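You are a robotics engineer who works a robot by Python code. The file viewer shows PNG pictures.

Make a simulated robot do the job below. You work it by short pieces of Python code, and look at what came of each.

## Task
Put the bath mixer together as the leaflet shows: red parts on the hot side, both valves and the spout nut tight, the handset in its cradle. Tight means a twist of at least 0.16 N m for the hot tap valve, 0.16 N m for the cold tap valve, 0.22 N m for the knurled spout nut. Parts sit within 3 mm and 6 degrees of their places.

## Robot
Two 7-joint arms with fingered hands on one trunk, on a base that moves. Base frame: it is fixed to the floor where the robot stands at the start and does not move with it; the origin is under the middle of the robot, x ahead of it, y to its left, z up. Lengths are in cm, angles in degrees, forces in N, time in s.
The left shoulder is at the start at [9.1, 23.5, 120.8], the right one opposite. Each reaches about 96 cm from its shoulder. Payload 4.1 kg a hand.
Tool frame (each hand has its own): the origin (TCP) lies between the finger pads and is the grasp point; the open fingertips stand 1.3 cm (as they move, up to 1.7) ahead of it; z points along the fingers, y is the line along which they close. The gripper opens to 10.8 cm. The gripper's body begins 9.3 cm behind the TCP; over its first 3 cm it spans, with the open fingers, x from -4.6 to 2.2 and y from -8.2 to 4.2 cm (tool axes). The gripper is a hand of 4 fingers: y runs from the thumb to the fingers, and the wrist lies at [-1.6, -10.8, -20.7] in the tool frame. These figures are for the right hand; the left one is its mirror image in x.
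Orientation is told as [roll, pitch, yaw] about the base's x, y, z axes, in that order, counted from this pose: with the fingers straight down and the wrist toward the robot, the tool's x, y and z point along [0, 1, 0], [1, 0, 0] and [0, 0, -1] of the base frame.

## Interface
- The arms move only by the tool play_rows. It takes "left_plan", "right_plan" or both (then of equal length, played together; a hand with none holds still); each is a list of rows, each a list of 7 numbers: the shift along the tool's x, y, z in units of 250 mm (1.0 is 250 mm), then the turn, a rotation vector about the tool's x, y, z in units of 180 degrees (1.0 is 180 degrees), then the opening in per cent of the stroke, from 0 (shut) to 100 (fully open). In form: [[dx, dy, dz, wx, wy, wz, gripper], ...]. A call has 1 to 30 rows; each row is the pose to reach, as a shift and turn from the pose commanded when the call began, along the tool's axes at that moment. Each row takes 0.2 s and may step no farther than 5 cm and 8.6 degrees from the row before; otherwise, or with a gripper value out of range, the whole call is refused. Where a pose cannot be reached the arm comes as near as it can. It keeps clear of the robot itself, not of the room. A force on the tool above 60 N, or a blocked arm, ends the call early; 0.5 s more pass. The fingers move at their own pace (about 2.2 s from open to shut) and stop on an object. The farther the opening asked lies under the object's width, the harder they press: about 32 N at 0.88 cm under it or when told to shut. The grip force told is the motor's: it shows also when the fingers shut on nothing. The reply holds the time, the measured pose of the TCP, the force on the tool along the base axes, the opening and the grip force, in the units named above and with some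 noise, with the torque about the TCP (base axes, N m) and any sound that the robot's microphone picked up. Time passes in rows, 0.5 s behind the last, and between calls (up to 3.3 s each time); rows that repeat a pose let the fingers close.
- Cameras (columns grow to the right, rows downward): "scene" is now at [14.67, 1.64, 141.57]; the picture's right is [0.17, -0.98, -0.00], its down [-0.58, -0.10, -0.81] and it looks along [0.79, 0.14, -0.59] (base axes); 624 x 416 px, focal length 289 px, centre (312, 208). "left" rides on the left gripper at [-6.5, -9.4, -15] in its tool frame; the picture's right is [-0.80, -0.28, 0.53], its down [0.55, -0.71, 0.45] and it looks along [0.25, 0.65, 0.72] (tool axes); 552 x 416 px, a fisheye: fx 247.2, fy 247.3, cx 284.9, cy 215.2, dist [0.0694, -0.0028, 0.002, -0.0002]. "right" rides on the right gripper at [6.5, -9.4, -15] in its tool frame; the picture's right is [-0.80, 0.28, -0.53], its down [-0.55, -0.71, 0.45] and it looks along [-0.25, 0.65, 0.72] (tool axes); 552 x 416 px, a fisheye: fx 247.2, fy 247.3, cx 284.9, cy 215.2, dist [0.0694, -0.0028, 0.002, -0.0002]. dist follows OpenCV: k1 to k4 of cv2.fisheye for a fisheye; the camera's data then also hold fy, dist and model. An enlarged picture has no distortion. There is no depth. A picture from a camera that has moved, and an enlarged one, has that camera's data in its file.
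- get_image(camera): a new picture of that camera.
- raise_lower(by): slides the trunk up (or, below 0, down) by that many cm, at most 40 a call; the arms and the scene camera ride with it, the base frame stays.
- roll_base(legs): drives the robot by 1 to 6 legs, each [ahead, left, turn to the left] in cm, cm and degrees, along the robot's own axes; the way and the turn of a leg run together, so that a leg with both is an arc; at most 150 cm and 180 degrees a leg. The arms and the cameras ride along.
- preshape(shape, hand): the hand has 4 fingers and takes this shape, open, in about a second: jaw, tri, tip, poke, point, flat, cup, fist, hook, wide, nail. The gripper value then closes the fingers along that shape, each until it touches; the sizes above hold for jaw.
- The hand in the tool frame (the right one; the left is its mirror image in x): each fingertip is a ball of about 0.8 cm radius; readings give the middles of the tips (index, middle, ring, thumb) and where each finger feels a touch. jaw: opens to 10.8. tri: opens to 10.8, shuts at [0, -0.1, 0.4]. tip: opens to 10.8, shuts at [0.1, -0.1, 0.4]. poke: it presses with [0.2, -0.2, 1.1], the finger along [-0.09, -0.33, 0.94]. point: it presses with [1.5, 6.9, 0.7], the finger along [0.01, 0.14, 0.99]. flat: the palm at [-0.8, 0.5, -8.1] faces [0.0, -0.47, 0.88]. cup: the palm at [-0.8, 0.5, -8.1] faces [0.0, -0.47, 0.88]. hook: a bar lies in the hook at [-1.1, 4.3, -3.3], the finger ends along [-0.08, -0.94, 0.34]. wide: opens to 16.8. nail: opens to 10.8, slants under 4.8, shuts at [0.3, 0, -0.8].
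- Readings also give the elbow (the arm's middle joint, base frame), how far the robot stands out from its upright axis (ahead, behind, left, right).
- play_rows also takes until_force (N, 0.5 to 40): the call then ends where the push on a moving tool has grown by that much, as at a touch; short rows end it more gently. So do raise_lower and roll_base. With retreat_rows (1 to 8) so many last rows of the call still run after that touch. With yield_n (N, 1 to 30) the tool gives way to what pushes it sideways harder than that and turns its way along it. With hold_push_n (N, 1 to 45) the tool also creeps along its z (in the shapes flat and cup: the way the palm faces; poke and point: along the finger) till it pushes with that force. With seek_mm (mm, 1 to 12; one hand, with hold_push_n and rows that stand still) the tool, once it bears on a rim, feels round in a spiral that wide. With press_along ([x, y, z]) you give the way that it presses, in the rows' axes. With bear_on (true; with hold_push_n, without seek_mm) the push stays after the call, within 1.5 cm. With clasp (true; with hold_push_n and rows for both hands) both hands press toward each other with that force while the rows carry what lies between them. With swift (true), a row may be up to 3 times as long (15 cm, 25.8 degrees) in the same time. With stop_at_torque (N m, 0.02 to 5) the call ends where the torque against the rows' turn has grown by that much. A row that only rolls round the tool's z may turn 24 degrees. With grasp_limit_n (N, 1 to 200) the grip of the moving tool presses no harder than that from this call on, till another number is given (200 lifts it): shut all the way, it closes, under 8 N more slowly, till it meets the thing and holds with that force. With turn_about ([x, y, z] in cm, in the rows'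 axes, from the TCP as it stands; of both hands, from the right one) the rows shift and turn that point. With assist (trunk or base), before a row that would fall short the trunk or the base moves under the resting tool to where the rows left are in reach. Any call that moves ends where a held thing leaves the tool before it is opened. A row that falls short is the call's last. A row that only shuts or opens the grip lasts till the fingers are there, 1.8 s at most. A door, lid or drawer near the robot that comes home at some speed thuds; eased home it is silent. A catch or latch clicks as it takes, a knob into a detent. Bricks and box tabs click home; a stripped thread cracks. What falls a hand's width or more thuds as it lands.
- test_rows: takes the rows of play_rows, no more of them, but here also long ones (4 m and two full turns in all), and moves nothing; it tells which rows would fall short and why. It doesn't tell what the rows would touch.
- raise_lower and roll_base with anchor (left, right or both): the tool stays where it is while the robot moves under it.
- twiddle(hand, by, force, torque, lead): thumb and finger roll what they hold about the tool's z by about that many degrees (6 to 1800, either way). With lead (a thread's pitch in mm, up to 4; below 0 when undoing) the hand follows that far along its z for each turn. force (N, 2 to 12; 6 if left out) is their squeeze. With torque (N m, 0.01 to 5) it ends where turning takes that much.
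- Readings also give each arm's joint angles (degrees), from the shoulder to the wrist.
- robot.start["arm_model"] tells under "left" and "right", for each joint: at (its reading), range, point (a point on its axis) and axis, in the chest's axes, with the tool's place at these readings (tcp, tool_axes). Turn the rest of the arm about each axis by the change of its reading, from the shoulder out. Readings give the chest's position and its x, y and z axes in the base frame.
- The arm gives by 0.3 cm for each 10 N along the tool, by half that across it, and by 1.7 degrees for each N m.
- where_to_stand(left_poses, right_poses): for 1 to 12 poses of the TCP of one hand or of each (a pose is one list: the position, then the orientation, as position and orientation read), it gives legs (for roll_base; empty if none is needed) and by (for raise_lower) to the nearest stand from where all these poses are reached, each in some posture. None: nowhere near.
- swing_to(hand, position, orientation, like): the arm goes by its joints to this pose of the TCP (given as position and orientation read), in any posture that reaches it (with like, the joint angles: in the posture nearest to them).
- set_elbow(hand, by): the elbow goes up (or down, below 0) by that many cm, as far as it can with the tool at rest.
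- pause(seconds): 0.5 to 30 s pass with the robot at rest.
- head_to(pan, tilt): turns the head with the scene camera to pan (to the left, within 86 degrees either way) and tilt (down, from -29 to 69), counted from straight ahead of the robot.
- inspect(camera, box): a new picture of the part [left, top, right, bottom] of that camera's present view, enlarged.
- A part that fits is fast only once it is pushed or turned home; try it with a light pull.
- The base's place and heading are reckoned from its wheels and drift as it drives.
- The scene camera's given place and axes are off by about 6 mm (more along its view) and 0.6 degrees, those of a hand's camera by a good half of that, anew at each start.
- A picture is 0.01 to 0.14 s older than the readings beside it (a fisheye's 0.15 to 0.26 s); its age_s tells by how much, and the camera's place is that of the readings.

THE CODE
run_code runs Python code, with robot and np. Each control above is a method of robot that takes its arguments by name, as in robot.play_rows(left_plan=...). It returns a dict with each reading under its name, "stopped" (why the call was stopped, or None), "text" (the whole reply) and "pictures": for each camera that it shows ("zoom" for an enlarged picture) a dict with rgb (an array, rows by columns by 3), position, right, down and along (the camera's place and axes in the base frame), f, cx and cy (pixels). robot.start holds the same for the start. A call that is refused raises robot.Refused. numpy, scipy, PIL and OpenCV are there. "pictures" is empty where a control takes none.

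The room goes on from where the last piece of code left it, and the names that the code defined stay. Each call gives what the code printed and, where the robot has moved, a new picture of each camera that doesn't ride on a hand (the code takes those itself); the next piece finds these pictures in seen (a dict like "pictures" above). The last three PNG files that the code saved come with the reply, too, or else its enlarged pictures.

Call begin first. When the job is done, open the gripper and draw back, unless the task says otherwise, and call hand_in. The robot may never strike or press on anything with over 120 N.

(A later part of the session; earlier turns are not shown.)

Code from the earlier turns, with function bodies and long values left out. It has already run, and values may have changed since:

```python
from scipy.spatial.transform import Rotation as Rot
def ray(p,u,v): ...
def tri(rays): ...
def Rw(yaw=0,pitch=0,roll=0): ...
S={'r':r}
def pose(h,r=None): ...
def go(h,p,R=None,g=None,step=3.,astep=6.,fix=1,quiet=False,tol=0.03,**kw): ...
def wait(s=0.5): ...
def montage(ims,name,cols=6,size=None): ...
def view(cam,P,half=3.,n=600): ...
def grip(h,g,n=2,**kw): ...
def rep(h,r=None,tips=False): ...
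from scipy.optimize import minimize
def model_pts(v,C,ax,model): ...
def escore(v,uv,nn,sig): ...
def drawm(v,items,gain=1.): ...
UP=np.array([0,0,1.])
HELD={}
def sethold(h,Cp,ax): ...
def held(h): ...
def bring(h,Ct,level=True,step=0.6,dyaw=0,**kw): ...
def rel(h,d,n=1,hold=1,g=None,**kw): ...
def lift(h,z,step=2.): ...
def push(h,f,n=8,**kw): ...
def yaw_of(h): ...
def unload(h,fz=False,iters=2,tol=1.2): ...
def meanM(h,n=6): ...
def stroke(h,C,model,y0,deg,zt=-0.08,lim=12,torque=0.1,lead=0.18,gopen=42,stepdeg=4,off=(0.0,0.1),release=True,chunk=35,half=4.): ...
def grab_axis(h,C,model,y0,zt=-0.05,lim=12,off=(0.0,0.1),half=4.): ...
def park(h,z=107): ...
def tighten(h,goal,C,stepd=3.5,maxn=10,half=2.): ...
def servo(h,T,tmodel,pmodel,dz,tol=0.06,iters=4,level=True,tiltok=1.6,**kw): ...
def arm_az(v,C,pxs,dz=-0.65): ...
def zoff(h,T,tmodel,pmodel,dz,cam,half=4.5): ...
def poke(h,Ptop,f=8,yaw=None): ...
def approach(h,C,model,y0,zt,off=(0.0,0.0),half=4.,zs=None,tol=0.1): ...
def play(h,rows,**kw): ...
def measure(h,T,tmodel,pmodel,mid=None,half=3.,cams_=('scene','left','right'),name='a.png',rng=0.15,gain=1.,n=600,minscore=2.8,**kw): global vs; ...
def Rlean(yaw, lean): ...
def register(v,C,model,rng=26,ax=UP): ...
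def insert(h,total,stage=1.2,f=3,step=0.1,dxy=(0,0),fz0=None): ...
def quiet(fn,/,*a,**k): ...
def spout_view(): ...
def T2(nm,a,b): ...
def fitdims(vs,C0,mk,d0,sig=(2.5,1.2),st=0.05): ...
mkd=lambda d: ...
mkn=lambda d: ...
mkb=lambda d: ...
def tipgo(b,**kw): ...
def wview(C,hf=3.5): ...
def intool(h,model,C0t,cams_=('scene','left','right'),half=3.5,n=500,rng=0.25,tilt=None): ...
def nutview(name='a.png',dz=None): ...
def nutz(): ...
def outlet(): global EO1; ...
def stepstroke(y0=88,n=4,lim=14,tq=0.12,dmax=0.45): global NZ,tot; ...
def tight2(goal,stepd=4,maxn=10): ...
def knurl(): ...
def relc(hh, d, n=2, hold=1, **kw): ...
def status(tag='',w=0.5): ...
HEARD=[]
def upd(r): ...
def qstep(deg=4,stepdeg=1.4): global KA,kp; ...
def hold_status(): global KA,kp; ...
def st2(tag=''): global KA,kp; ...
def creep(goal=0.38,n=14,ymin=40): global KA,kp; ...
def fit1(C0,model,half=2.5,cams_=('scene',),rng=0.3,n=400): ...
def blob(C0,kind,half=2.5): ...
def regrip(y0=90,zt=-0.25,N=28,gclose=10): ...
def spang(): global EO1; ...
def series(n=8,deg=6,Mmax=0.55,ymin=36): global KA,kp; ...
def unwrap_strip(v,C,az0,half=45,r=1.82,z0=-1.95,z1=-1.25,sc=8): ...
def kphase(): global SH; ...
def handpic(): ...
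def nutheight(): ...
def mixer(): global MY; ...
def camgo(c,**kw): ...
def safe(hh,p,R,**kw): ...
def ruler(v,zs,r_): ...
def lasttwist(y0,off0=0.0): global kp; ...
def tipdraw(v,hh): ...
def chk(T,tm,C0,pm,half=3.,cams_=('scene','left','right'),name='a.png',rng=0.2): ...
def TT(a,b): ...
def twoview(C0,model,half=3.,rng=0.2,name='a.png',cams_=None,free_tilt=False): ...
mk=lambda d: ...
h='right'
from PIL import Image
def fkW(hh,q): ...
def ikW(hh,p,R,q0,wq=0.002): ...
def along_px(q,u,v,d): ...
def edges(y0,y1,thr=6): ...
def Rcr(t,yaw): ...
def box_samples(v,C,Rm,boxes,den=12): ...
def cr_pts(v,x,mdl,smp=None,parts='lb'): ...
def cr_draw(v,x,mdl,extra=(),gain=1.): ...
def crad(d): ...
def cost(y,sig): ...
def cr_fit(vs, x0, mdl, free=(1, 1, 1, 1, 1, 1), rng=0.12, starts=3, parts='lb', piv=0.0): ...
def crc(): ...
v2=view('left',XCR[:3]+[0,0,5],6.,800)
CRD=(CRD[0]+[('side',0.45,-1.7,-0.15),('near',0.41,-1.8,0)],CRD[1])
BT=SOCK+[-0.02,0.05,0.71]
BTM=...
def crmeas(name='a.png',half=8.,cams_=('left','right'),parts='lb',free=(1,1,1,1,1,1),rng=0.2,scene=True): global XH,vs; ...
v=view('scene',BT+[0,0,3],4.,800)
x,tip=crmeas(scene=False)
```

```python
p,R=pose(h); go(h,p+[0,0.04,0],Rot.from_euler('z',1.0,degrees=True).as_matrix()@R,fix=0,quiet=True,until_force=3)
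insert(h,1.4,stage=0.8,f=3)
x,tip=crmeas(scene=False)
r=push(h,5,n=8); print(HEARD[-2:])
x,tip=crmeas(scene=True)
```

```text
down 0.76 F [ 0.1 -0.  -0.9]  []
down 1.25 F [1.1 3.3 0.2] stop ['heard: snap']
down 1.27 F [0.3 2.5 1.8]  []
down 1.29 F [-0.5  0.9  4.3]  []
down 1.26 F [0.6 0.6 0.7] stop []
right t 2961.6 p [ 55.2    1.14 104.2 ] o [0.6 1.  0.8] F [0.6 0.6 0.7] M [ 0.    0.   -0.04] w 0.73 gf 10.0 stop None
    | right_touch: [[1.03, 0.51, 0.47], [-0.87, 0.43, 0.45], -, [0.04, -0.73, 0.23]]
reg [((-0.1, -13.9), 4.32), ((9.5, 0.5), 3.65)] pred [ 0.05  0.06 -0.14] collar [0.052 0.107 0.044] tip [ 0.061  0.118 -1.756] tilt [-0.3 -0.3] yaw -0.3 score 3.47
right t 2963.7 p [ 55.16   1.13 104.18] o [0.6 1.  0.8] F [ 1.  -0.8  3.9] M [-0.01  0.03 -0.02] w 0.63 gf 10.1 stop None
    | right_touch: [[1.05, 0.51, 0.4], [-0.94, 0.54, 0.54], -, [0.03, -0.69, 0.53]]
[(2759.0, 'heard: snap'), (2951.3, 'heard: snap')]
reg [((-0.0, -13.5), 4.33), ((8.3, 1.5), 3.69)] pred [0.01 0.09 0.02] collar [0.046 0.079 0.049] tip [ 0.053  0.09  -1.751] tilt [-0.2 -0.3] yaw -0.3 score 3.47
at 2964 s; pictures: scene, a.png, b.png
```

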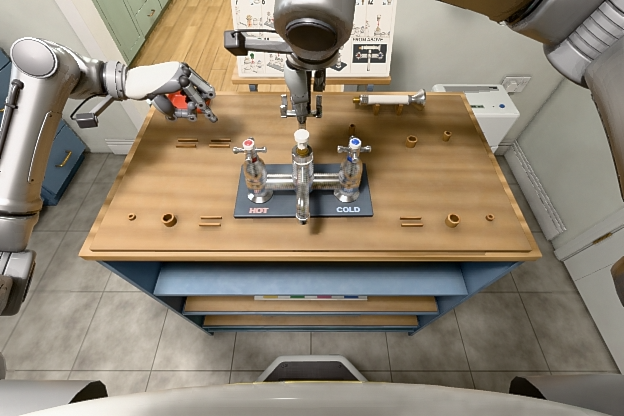

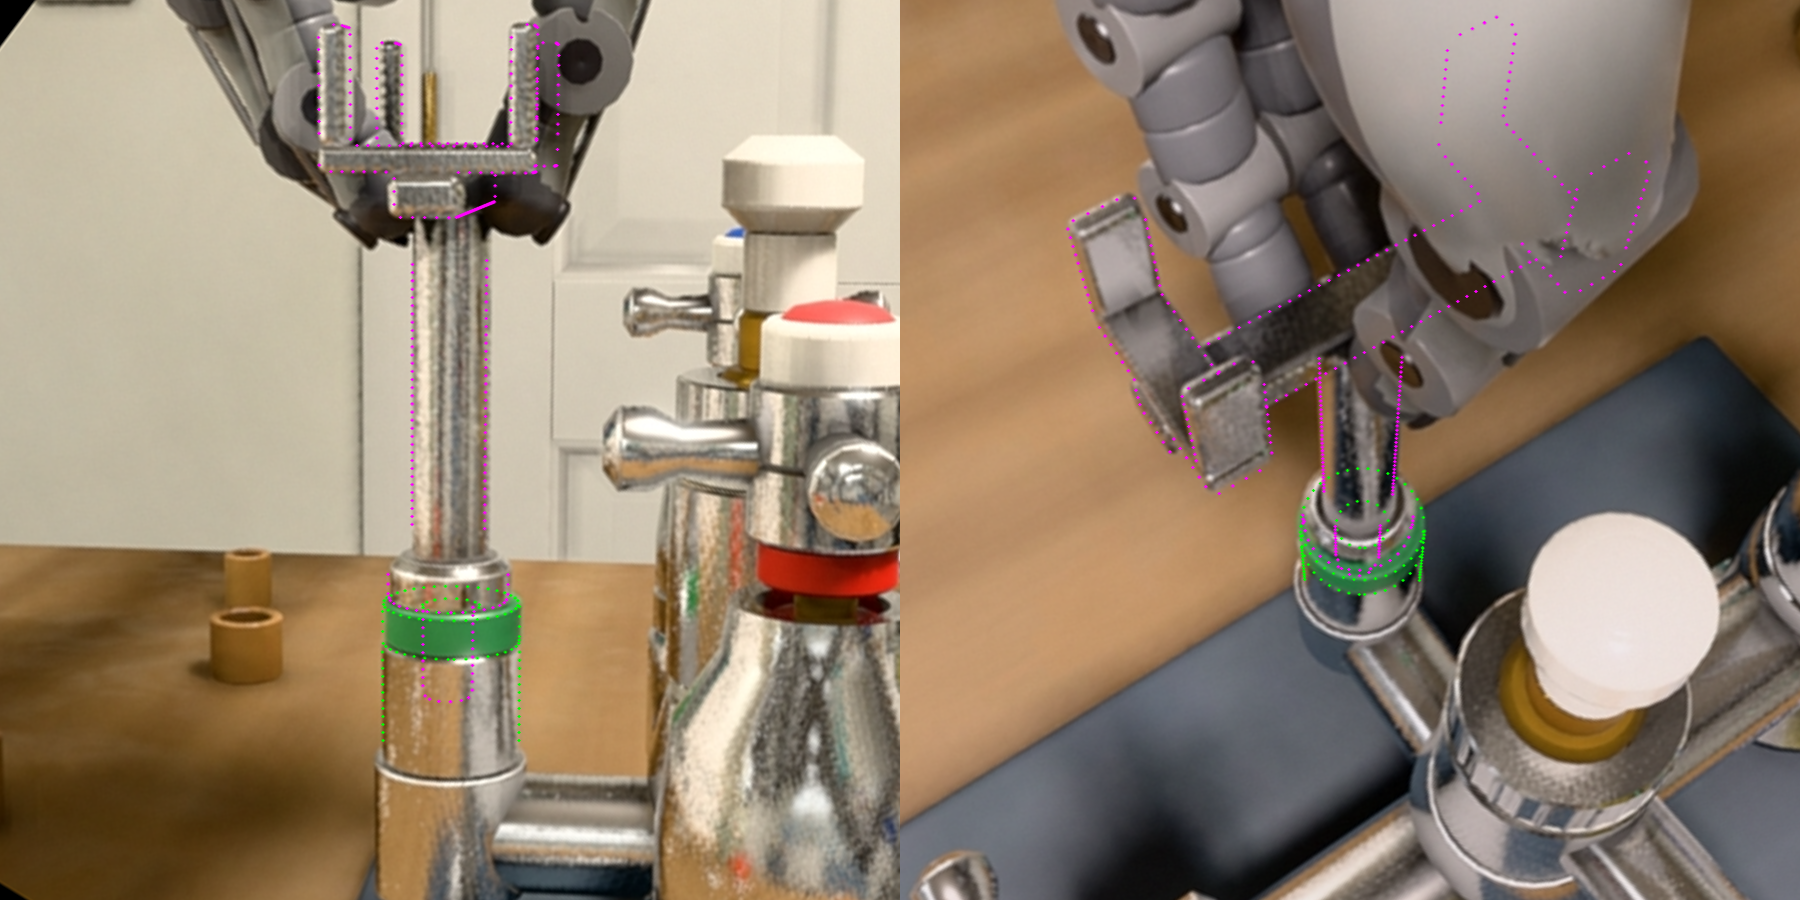

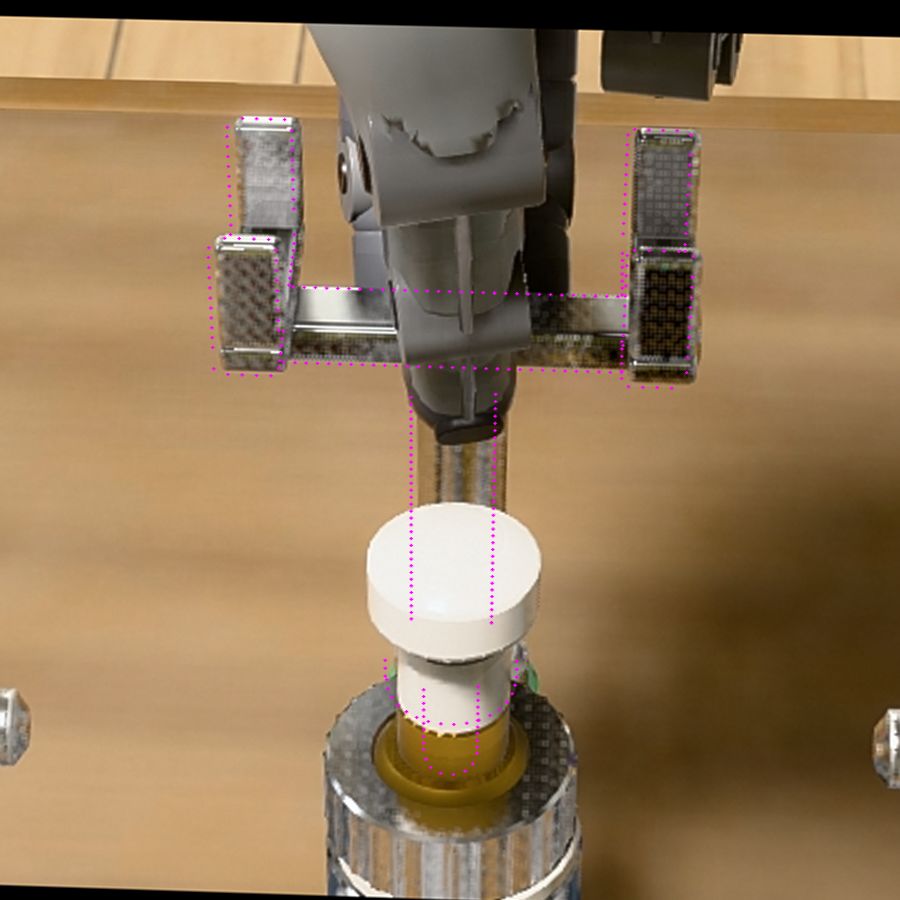

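```python
unload(h,fz=True,iters=1)
r=grip(h,22,n=3); wait(.5); rep(h)
r=rel(h,[0,0,4.5],n=8,until_force=3); rep(h,r)
if not r.get('stopped'): lift(h,113.)
wait(.5)
vs=[view(c,BT+[0,0,5],7.5,900) for c in ('left','right')]
regs=[register(v,BT,BTM) for v in vs]
x,f=cr_fit(vs,np.r_[BT,0,0,0],CRD,piv=2.,rng=0.15,starts=4); print(regs,(x[:3]-BT).round(2),np.degrees(x[3:5]).round(1),x[5].round(1),f); XCP=x.copy()
montage([cr_draw(v,x,CRD,[(BT,UP,BTM)]) for v in vs],'a.png',cols=2)
```

```text
right t 2967.5 p [ 55.29   1.26 104.2 ] o [0.6 1.1 0.8] F [ 0.4 -0.1 -0.3] M [-0.02  0.01 -0.01] w 2.41 gf 0.0 stop None
right t 2970.0 p [ 55.08   1.11 108.7 ] o [0.6 1.1 0.8] F [ 0.7  0.2 -0.4] M [-0.01  0.01 -0.01] w 2.41 gf 0.0 stop None
[(array([  0.7, -15.1]), np.float64(3.96)), (array([8.3, 3.1]), np.float64(3.74))] [-0.07  0.08  0.04] [ 0.3 -0.4] 0.3 3.8162708526048776
at 2971 s; pictures: scene, a.png
```

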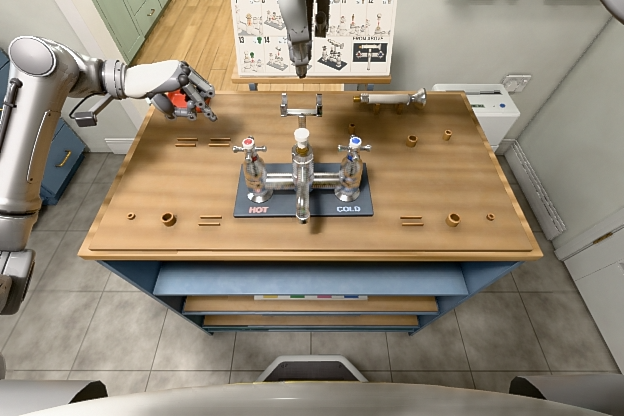

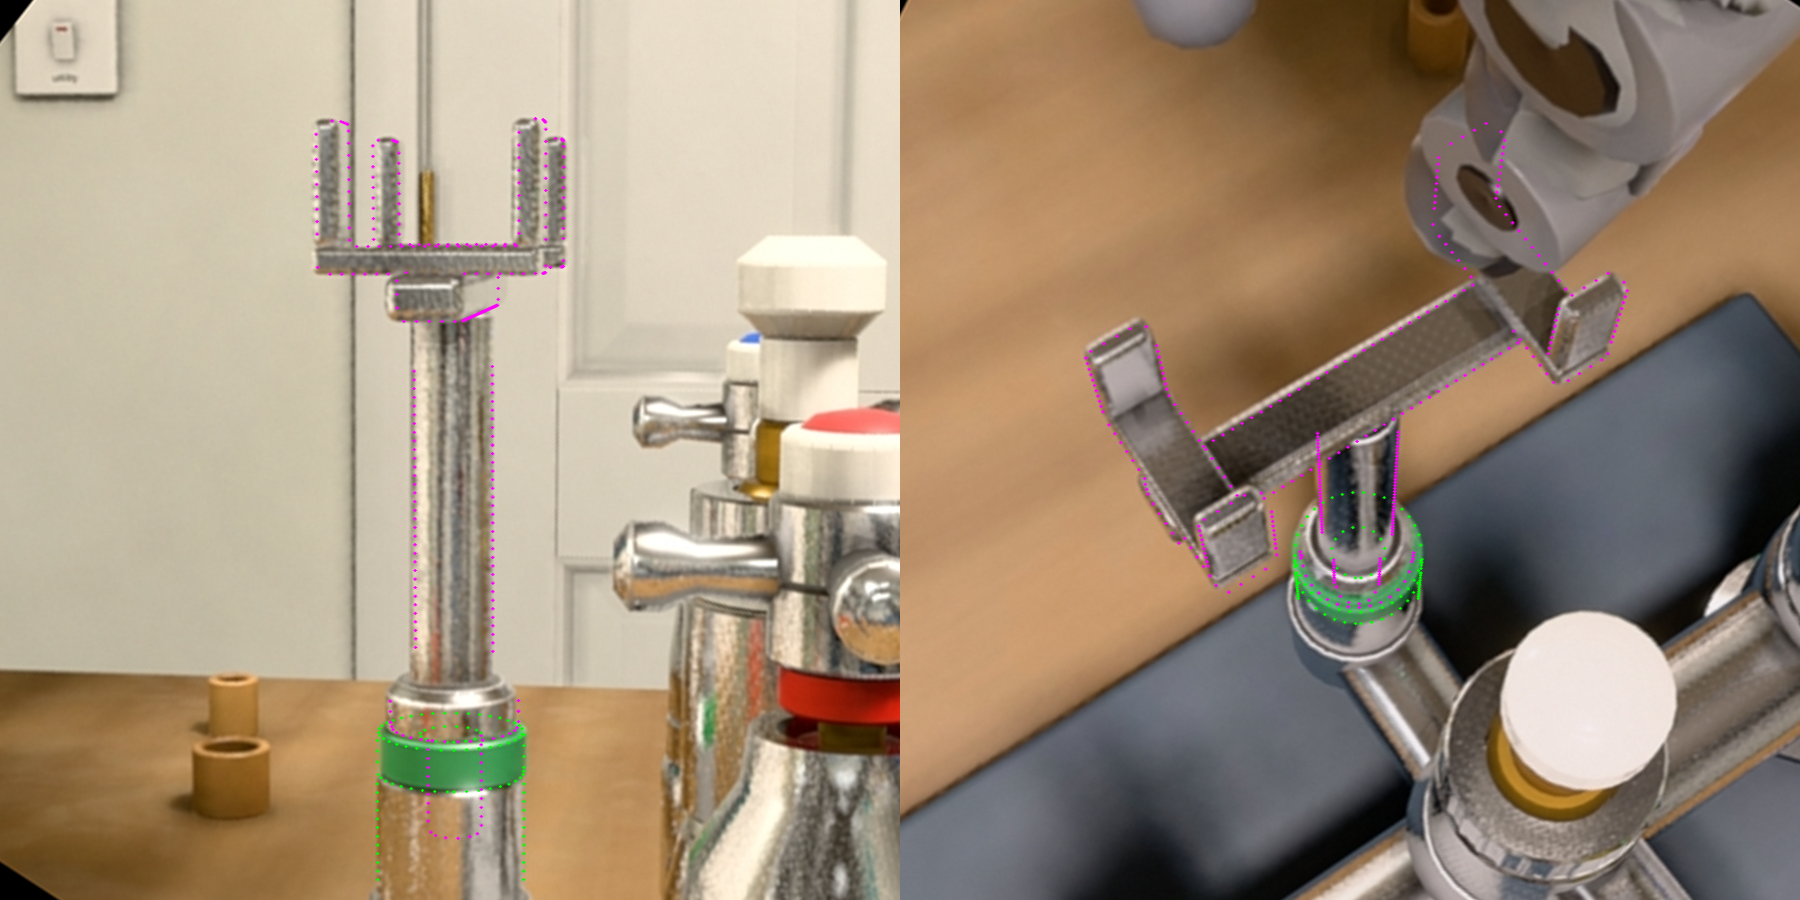

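```python
safe(h,[66,-10,114],Rw(0)); grip(h,45,n=3); safe(h,[76,-20.6,102],Rw(0)); wait(.5); rep(h); print(np.round(S['r']['right_joint angles']))
# handset: lathe about axis a (toward the head), origin at the middle of the white handle
HSM=[('side',1.15,-4.9,4.9),('near',1.15,-5.05,0),('near',1.15,5.05,0),('side',1.35,-7.0,-5.35),('side',0.83,-8.8,-7.4),('side',(1.3,2.65),7.05,8.4),('side',2.72,8.5,8.95)]
def hs_axis(x): return np.array([np.sin(np.radians(x[3]))*np.cos(np.radians(x[4])),-np.cos(np.radians(x[3]))*np.cos(np.radians(x[4])),np.sin(np.radians(x[4]))])  # yaw (ccw), head-up pitch
def hs_fit(vs,x0,model=None,rng=0.2,starts=4,free=(1,1,1,1,1)):
    model=model or HSM; x0=np.array(x0,float); sc=np.array([1,1,1,8.,8.])*np.array(free); idx=sc>0; n=idx.sum(); rs=np.random.RandomState(0)
    def mk(y): x=x0.copy(); x[idx]+=y*sc[idx]; return x
    def cost(y,sig): x=mk(y); return -sum(escore(v,*model_pts(v,x[:3],hs_axis(x),model),sig) for v in vs)/len(vs)
    cand=sorted([(cost(y,3.),tuple(y)) for y in np.vstack([np.zeros(n),rs.randn(400,n)*rng*.6])])[:starts]; out=[]
    for _,y in cand:
        y=np.array(y)
        for sig,st in((3.,.06),(1.3,.025)):
            s=minimize(cost,y,args=(sig,),method='Nelder-Mead',options=dict(initial_simplex=y+np.vstack([np.zeros(n),np.eye(n)*st]),xatol=.002,fatol=1e-3,maxfev=350)); y=s.x
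        out.append((s.fun,tuple(y)))
    f,y=min(out); return mk(np.array(y)),-f
X0=np.array([77.5,-20.4,90.7,0,0])
vs=[v for v in (view(c,X0[:3],10.5,1000) for c in ('right','left','scene')) if v is not None]; print([v['cam'] for v in vs])
xs,f=hs_fit(vs,X0,rng=0.3); print(xs.round(2),f)
montage([drawm(v,[(xs[:3],hs_axis(xs),HSM)])[200:800] for v in vs],'a.png',cols=1)
```

```text
right t 2977.0 p [ 76.06 -20.84 102.14] o [-0.2 -0.5 -0.3] F [-0.2  0.3  0. ] M [ 0.03  0.01 -0.01] w 4.69 gf 0.1 stop None
[  78.   55.  -60.   79. -115.   71. -138.]
['right', 'left', 'scene']
[ 77.81 -20.41  90.34  -0.48  -0.3 ] 4.749583529869451
at 2977 s; pictures: scene, a.png
```

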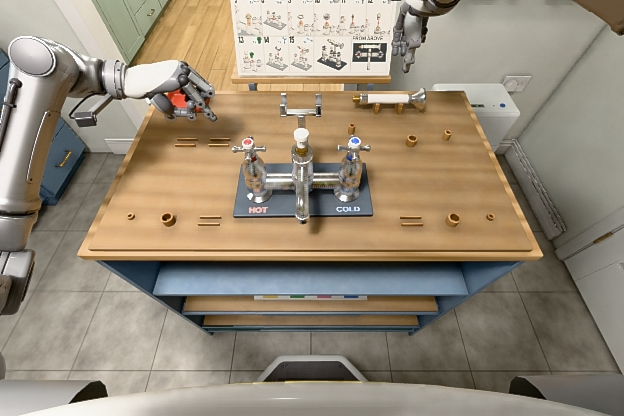

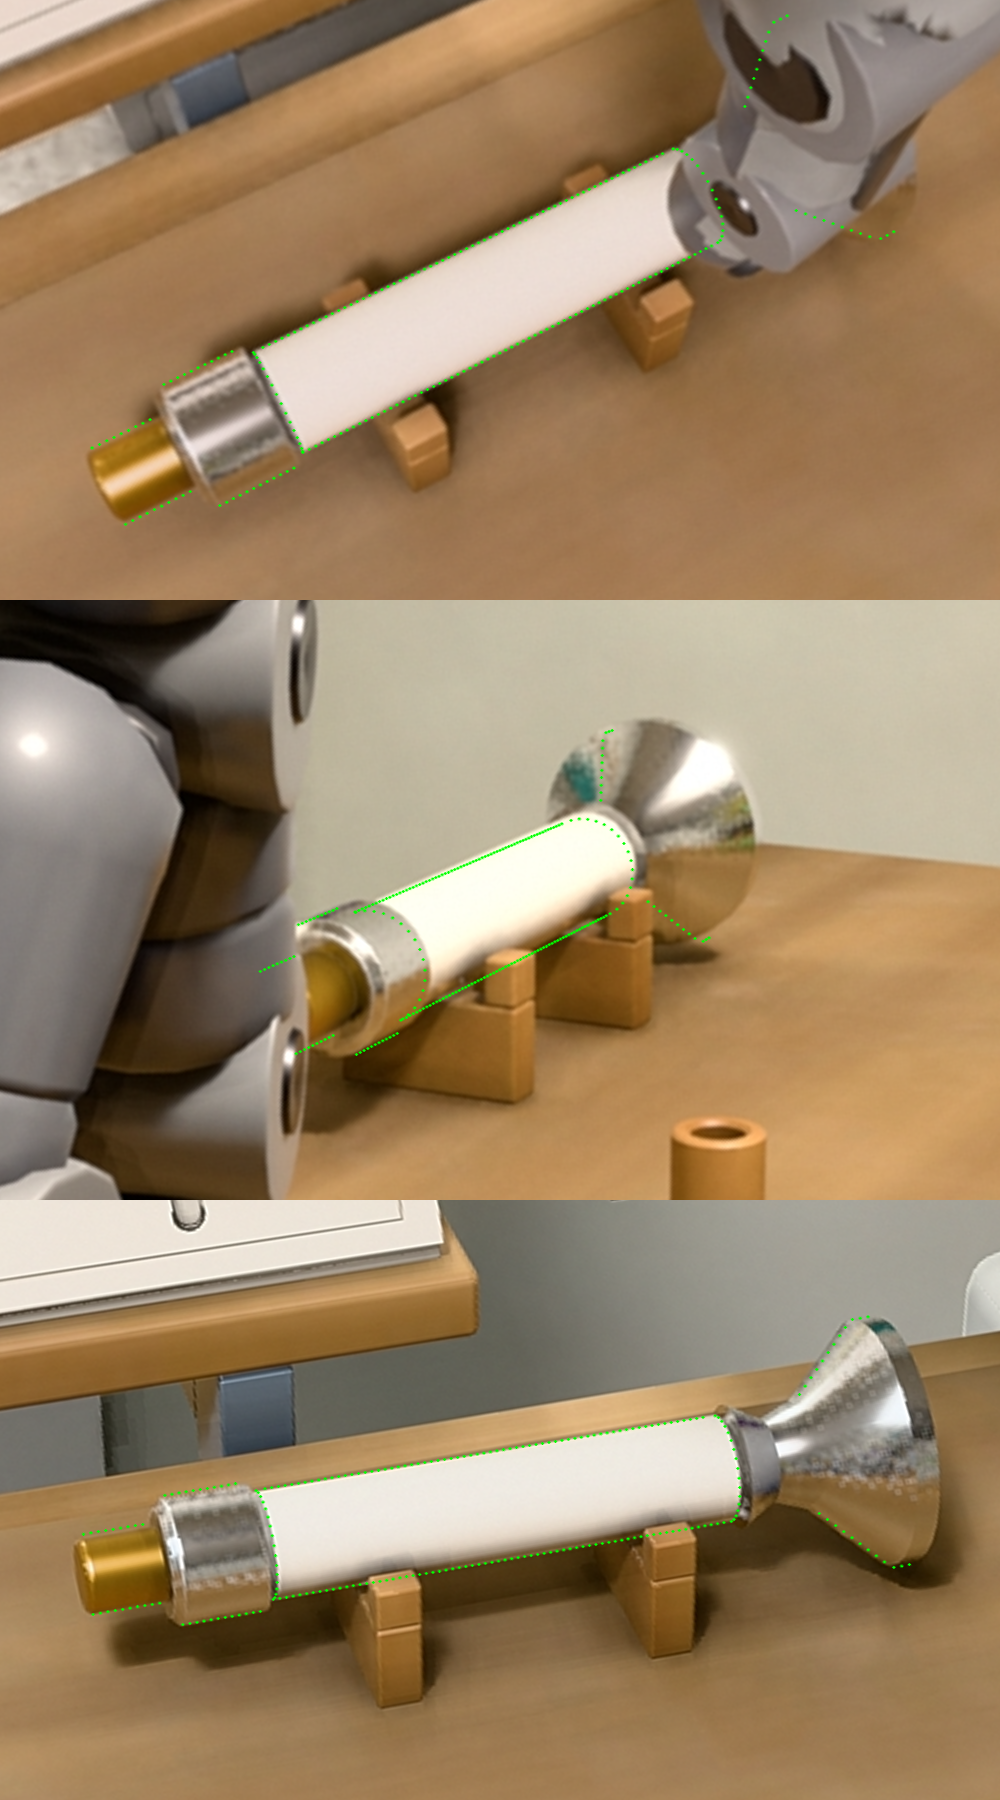

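```python
A=tri([ray(vs[0],419,620),ray(vs[1],510,555),ray(vs[2],393,582)]); B=tri([ray(vs[0],667,497),ray(vs[1],630,493),ray(vs[2],668,530)]); print(A,B)
HSM=[('side',1.15,-4.9,4.9),('near',1.15,-5.05,0),('near',1.15,5.05,0),('side',1.3,-6.9,-5.35),('side',0.8,-8.8,-7.4),('side',(1.3,2.65),7.05,8.4),('side',2.72,8.5,8.95)]
```

```text
(array([ 76.029, -17.69 ,  90.249]), [0.08378682796721197, 0.0614159971900464, 0.09282845546768242]) (array([ 75.921, -23.619,  90.319]), [0.03369737026123436, 0.029264204134401044, 0.022559129370380255])
at 2977 s; pictures: none, as the robot has not moved
```

```python
GH=np.array([77.8,-20.78,90.5])
go(h,GH+[0,0,3.2],Rw(0),step=1.5,until_force=4); wait(.5)
def hsc(x0,cams_=('right','scene'),free=(1,1,0,1,0)):
    vs=[view(c,x0[:3],10.5,1000) for c in cams_]; x,f=hs_fit(vs[:1],x0,free=free); p,R=pose(h); loc=R.T@(x[:3]-p); print(x.round(2),round(f,2),'in tool',loc.round(2)); return vs,x,loc
xs[2]=90.38
vs,x,loc=hsc(xs)
p,R=pose(h); d=R@np.array([loc[0]-0.38,loc[1]+0.03,0])
r=rel(h,[d[0]*.6,d[1]*.6,GH[2]-p[2]],n=8,until_force=2.5); wait(.5); rep(h,r)
vs,x,loc=hsc(xs)
v2=view('left',xs[:3],5,800); montage([drawm(vs[0],[(x[:3],hs_axis(x),HSM)]),tipdraw(vs[1],h),tipdraw(v2,h)],'a.png',cols=3,size=600)
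```

```text
right t 2981.7 p [ 77.79 -21.01  93.59] o [-0.2 -0.2 -0.2] F [ 0.1 -0.2 -0.5] M [-0.02 -0.01  0.  ] w 4.69 gf 0.1 stop None
[ 77.95 -20.38  90.38  -0.24  -0.3 ] 4.66 in tool [0.62 0.15 3.23]
right t 2984.2 p [ 78.05 -20.79  90.56] o [-0.2 -0.2 -0.1] F [ 0.6  0.5 -0.7] M [-0.02  0.   -0.02] w 4.69 gf 0.0 stop None
[ 77.77 -20.27  90.38  -0.34  -0.3 ] 4.19 in tool [ 0.52 -0.27  0.18]
Traceback (most recent call last):
  File "code253", line 10, in <module>
    v2=view('left',xs[:3],5,800); montage([drawm(vs[0],[(x[:3],hs_axis(x),HSM)]),tipdraw(vs[1],h),tipdraw(v2,h)],'a.png',cols=3,size=600)
                                  ~~~~~~~^^^^^^^^^^^^^^^^^^^^^^^^^^^^^^^^^^^^^^^^^^^^^^^^^^^^^^^^^^^^^^^^^^^^^^^^^^^^^^^^^^^^^^^^^^^^^^^^
  File "code13", line 63, in montage
    if size: ims=[cv2.resize(i,size,interpolation=cv2.INTER_AREA if size[0]<i.shape[1] else cv2.INTER_CUBIC) for i in ims]
                                                                    ~~~~^^^
TypeError: 'int' object is not subscriptable
at 2985 s; pictures: scene, 5015_zoom.png, 5017_zoom.png, 5019_zoom.png
```

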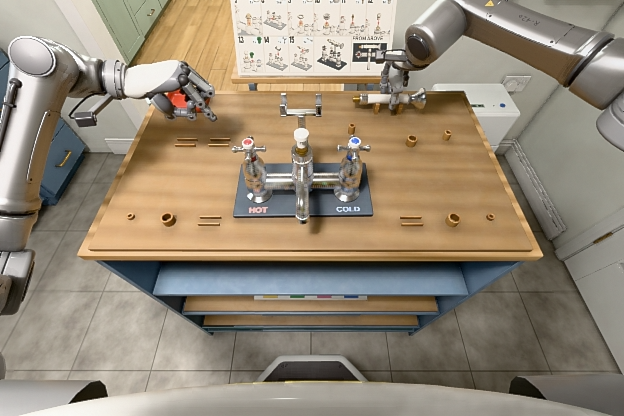

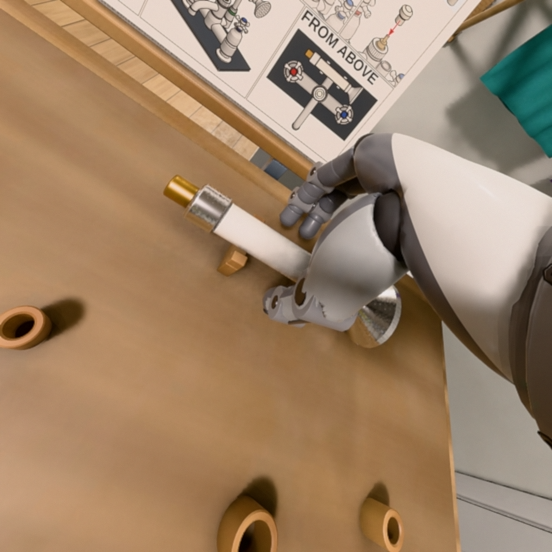

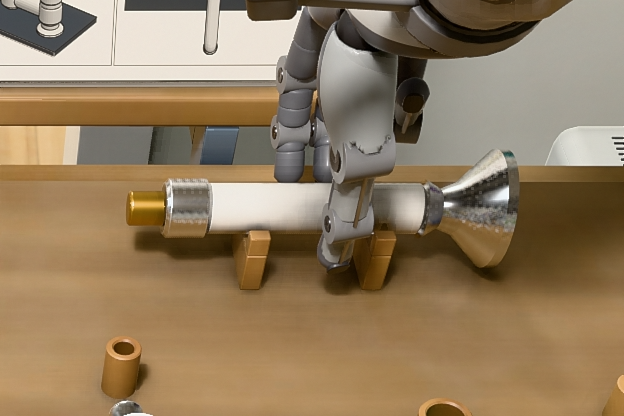

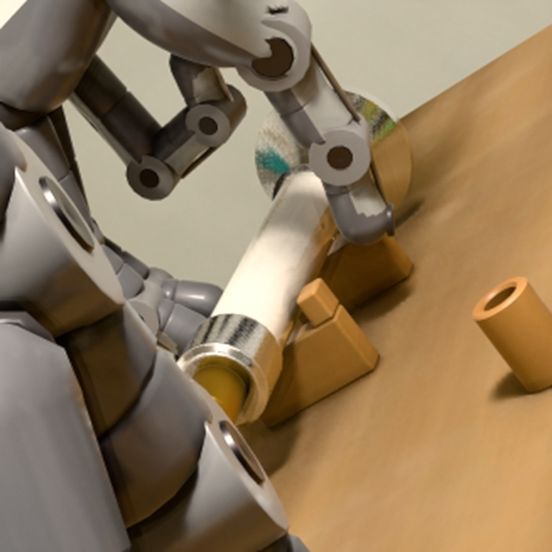

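```python
rel(h,[-0.15,0.08,-0.03]); wait(.5)
vs,x,loc=hsc(xs)
r=grip(h,28,n=2,grasp_limit_n=6); r=grip(h,11,n=5,grasp_limit_n=6); wait(.5); rep(h)
unload(h,iters=2,tol=1.0)
r=grip(h,11,n=3,grasp_limit_n=15); wait(.5); rep(h); print(S['r']['right_fingertips'])
vs,x,loc=hsc(xs)
montage([drawm(vs[0],[(x[:3],hs_axis(x),HSM)]),tipdraw(vs[1],h)],'a.png',cols=2,size=(850,850))
```

```text
[ 77.74 -20.43  90.38  -0.31  -0.3 ] 4.0 in tool [0.14 0.   0.02]
right t 2989.4 p [ 77.74 -20.57  90.41] o [-0.2 -0.2 -0.1] F [ 0.3 -0.  -0. ] M [-0.03 -0.04 -0.01] w 1.77 gf 5.8 stop None
    | right_touch: [[1.06, 1.09, 0.43], [-0.84, 1.06, 0.29], -, [-0.01, -1.16, 0.28]]
right t 2991.6 p [ 77.73 -20.57  90.38] o [-0.2 -0.2 -0.2] F [-0.7 -0.2 -0.2] M [-0.01  0.02 -0.03] w 1.72 gf 15.3 stop None
    | right_touch: [[0.94, 1.12, 0.36], [-0.92, 1.07, 0.41], -, [0.05, -1.16, 0.35]]
[[1.07, 1.63, 0.39], [-0.84, 1.64, 0.46], [-2.71, -0.46, -7.16], [0.03, -1.71, 0.19]]
[ 77.64 -20.43  90.38  -0.06  -0.3 ] 3.72 in tool [ 0.14 -0.09 -0.  ]
at 2992 s; pictures: scene, a.png
```

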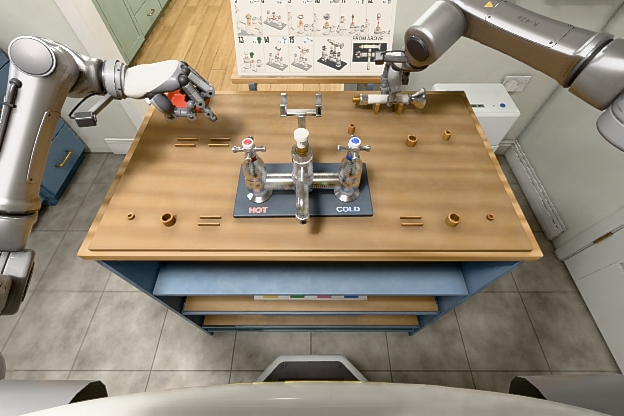

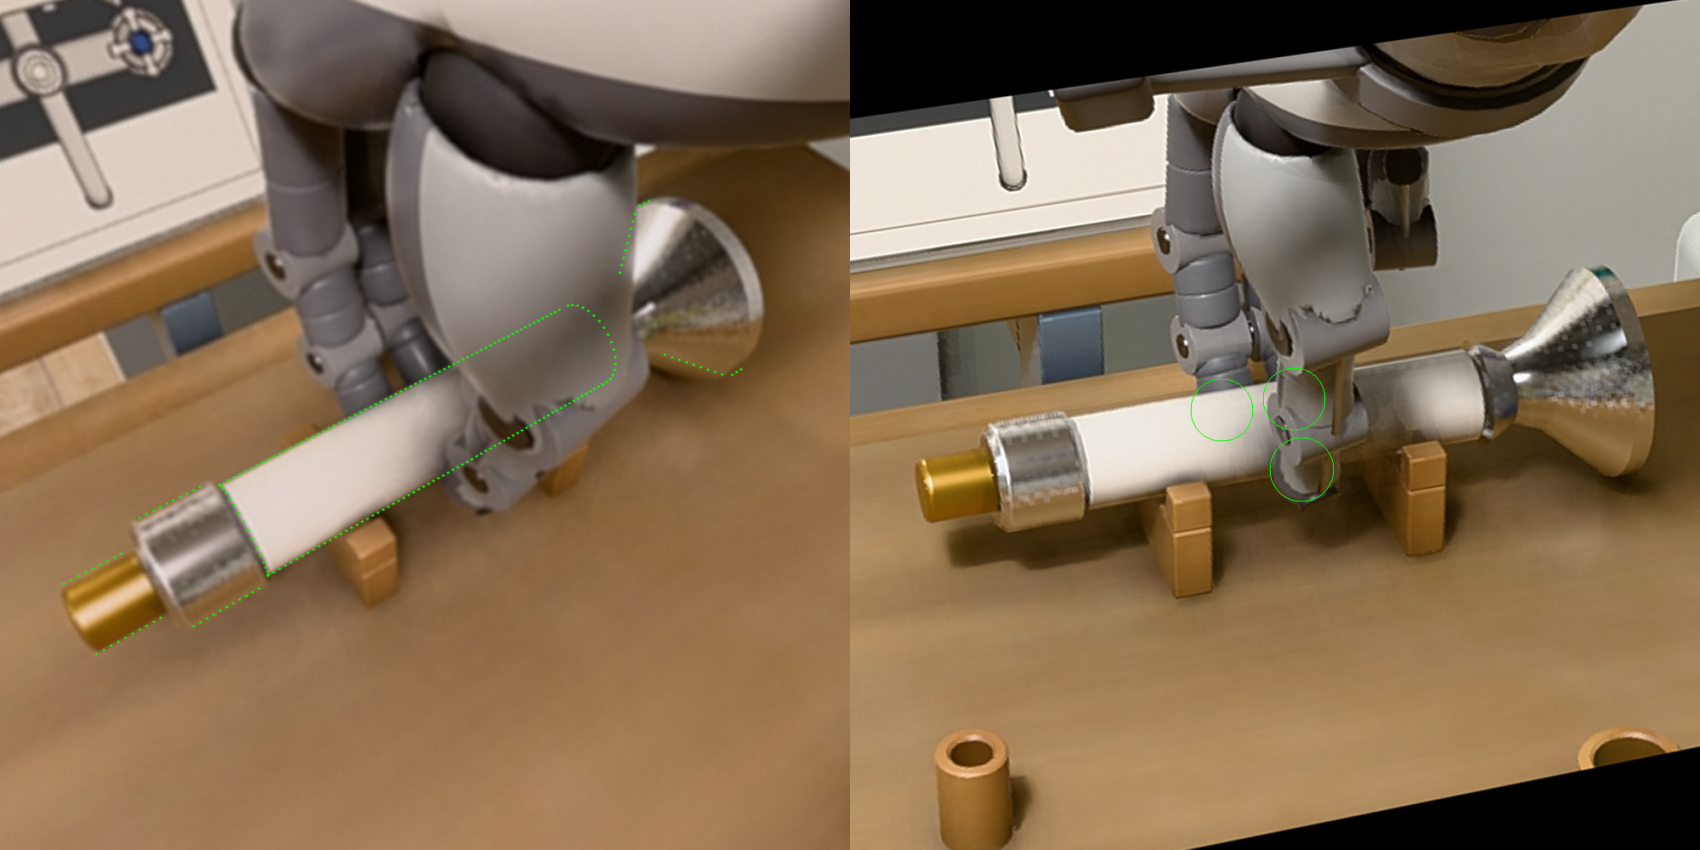

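```python
def hs_set(x):
    p,R=pose(h); HELD[h]=(R.T@(x[:3]-p),R.T@hs_axis(x))
def hs_pred():
    C,a=held(h); return np.r_[C,np.degrees(np.arctan2(a[0],-a[1])),np.degrees(np.arcsin(a[2]))]
def hs_meas(cams_=('right','scene','left'),name='a.png',rng=0.2):
    global vs
    x0=hs_pred(); vs=[v for v in (view(c,x0[:3],10.5,900) for c in cams_) if v is not None]
    x,f=hs_fit(vs,x0,rng=rng); p,R=pose(h); print('pred',x0.round(2),'meas',x.round(2),round(f,2),'in tool',(R.T@(x[:3]-p)).round(2))
    montage([drawm(v,[(x[:3],hs_axis(x),HSM)])[150:750] for v in vs],name,cols=2); hs_set(x); return x
hs_set(x)
r=rel(h,[0,0,0.7],n=5,until_force=8); wait(1.); rep(h,r); rep(h)
x=hs_meas(('right','scene'),rng=0.3)
```

```text
right t 2993.3 p [ 77.89 -20.63  91.13] o [-0.2 -0.2 -0.1] F [ 0.4 -0.1 -2. ] M [-0.01  0.03  0.05] w 1.72 gf 15.3 stop None
    | right_touch: [[1.08, 1.16, 0.3], [-0.87, 1.09, 0.37], -, [0.0, -1.08, 0.24]]
right t 2994.3 p [ 77.78 -20.47  91.13] o [-0.2 -0.2 -0.1] F [-0.2  0.2 -1.6] M [ 0.03 -0.04  0.04] w 1.73 gf 14.9 stop None
    | right_touch: [[1.04, 1.1, 0.33], [-0.88, 1.08, 0.42], -, [-0.08, -1.09, 0.32]]
pred [ 77.69 -20.33  91.13   0.04  -0.3 ] meas [ 77.76 -20.41  91.04  -1.06  -1.87] 4.63 in tool [ 0.06 -0.02  0.09]
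at 2994 s; pictures: scene, a.png
```

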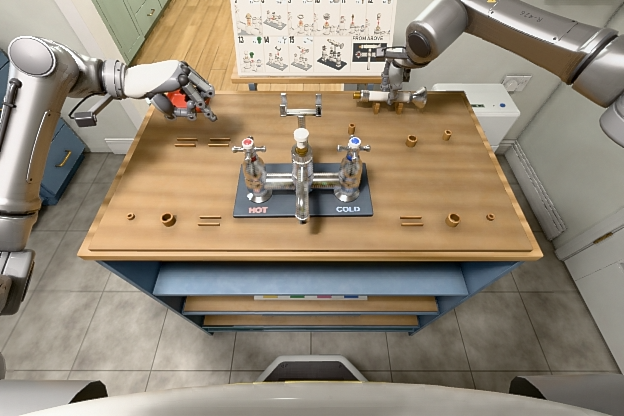

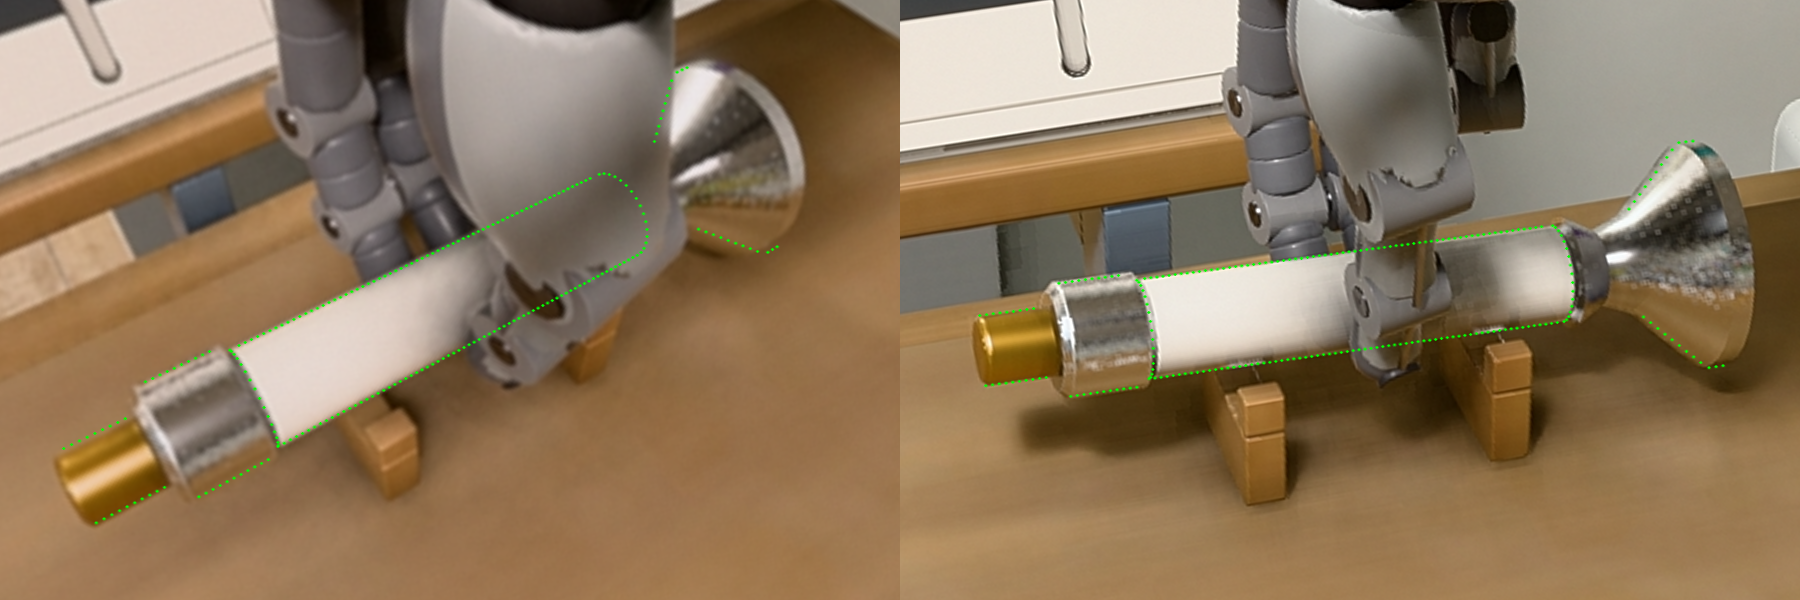

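```python
wait(3.); xa=x.copy(); x=hs_meas(('right','scene'))
if abs(x[4]-xa[4])<1.0:
    safe(h,[77.7,-20.5,100],Rw(0),step=1.2); safe(h,[73,-15,111.5],Rw(0),step=1.8); safe(h,[62,1.2,112],Rw(0.4),step=1.8); safe(h,[55.1,1.4,110.5],Rw(0.4),step=1.2)
    wait(.5); rep(h); print(np.round(S['r']['right_joint angles']))
    x=hs_meas(('right','scene','left'),rng=0.3)
```

```text
pred [ 77.76 -20.41  91.03  -1.06  -1.87] meas [ 77.81 -20.46  91.    -0.    -2.65] 4.62 in tool [0.01 0.02 0.12]
right t 3006.7 p [ 55.29   1.33 110.52] o [-0.3  0.3  0.5] F [ 0.  -0.2 -1.9] M [ 0.    0.02 -0.02] w 1.73 gf 15.3 stop None
    | right_touch: [[0.83, 1.12, 0.16], [-0.92, 1.12, 0.39], -, [0.04, -1.03, 0.27]]
[  95.   40.  -60.  106. -112.   99.  -99.]
pred [ 55.31   1.34 110.4    0.58  -2.55] meas [ 55.25   1.53 110.38   0.6   -7.74] 4.19 in tool [ 0.2  -0.04  0.14]
at 3007 s; pictures: scene, a.png
```

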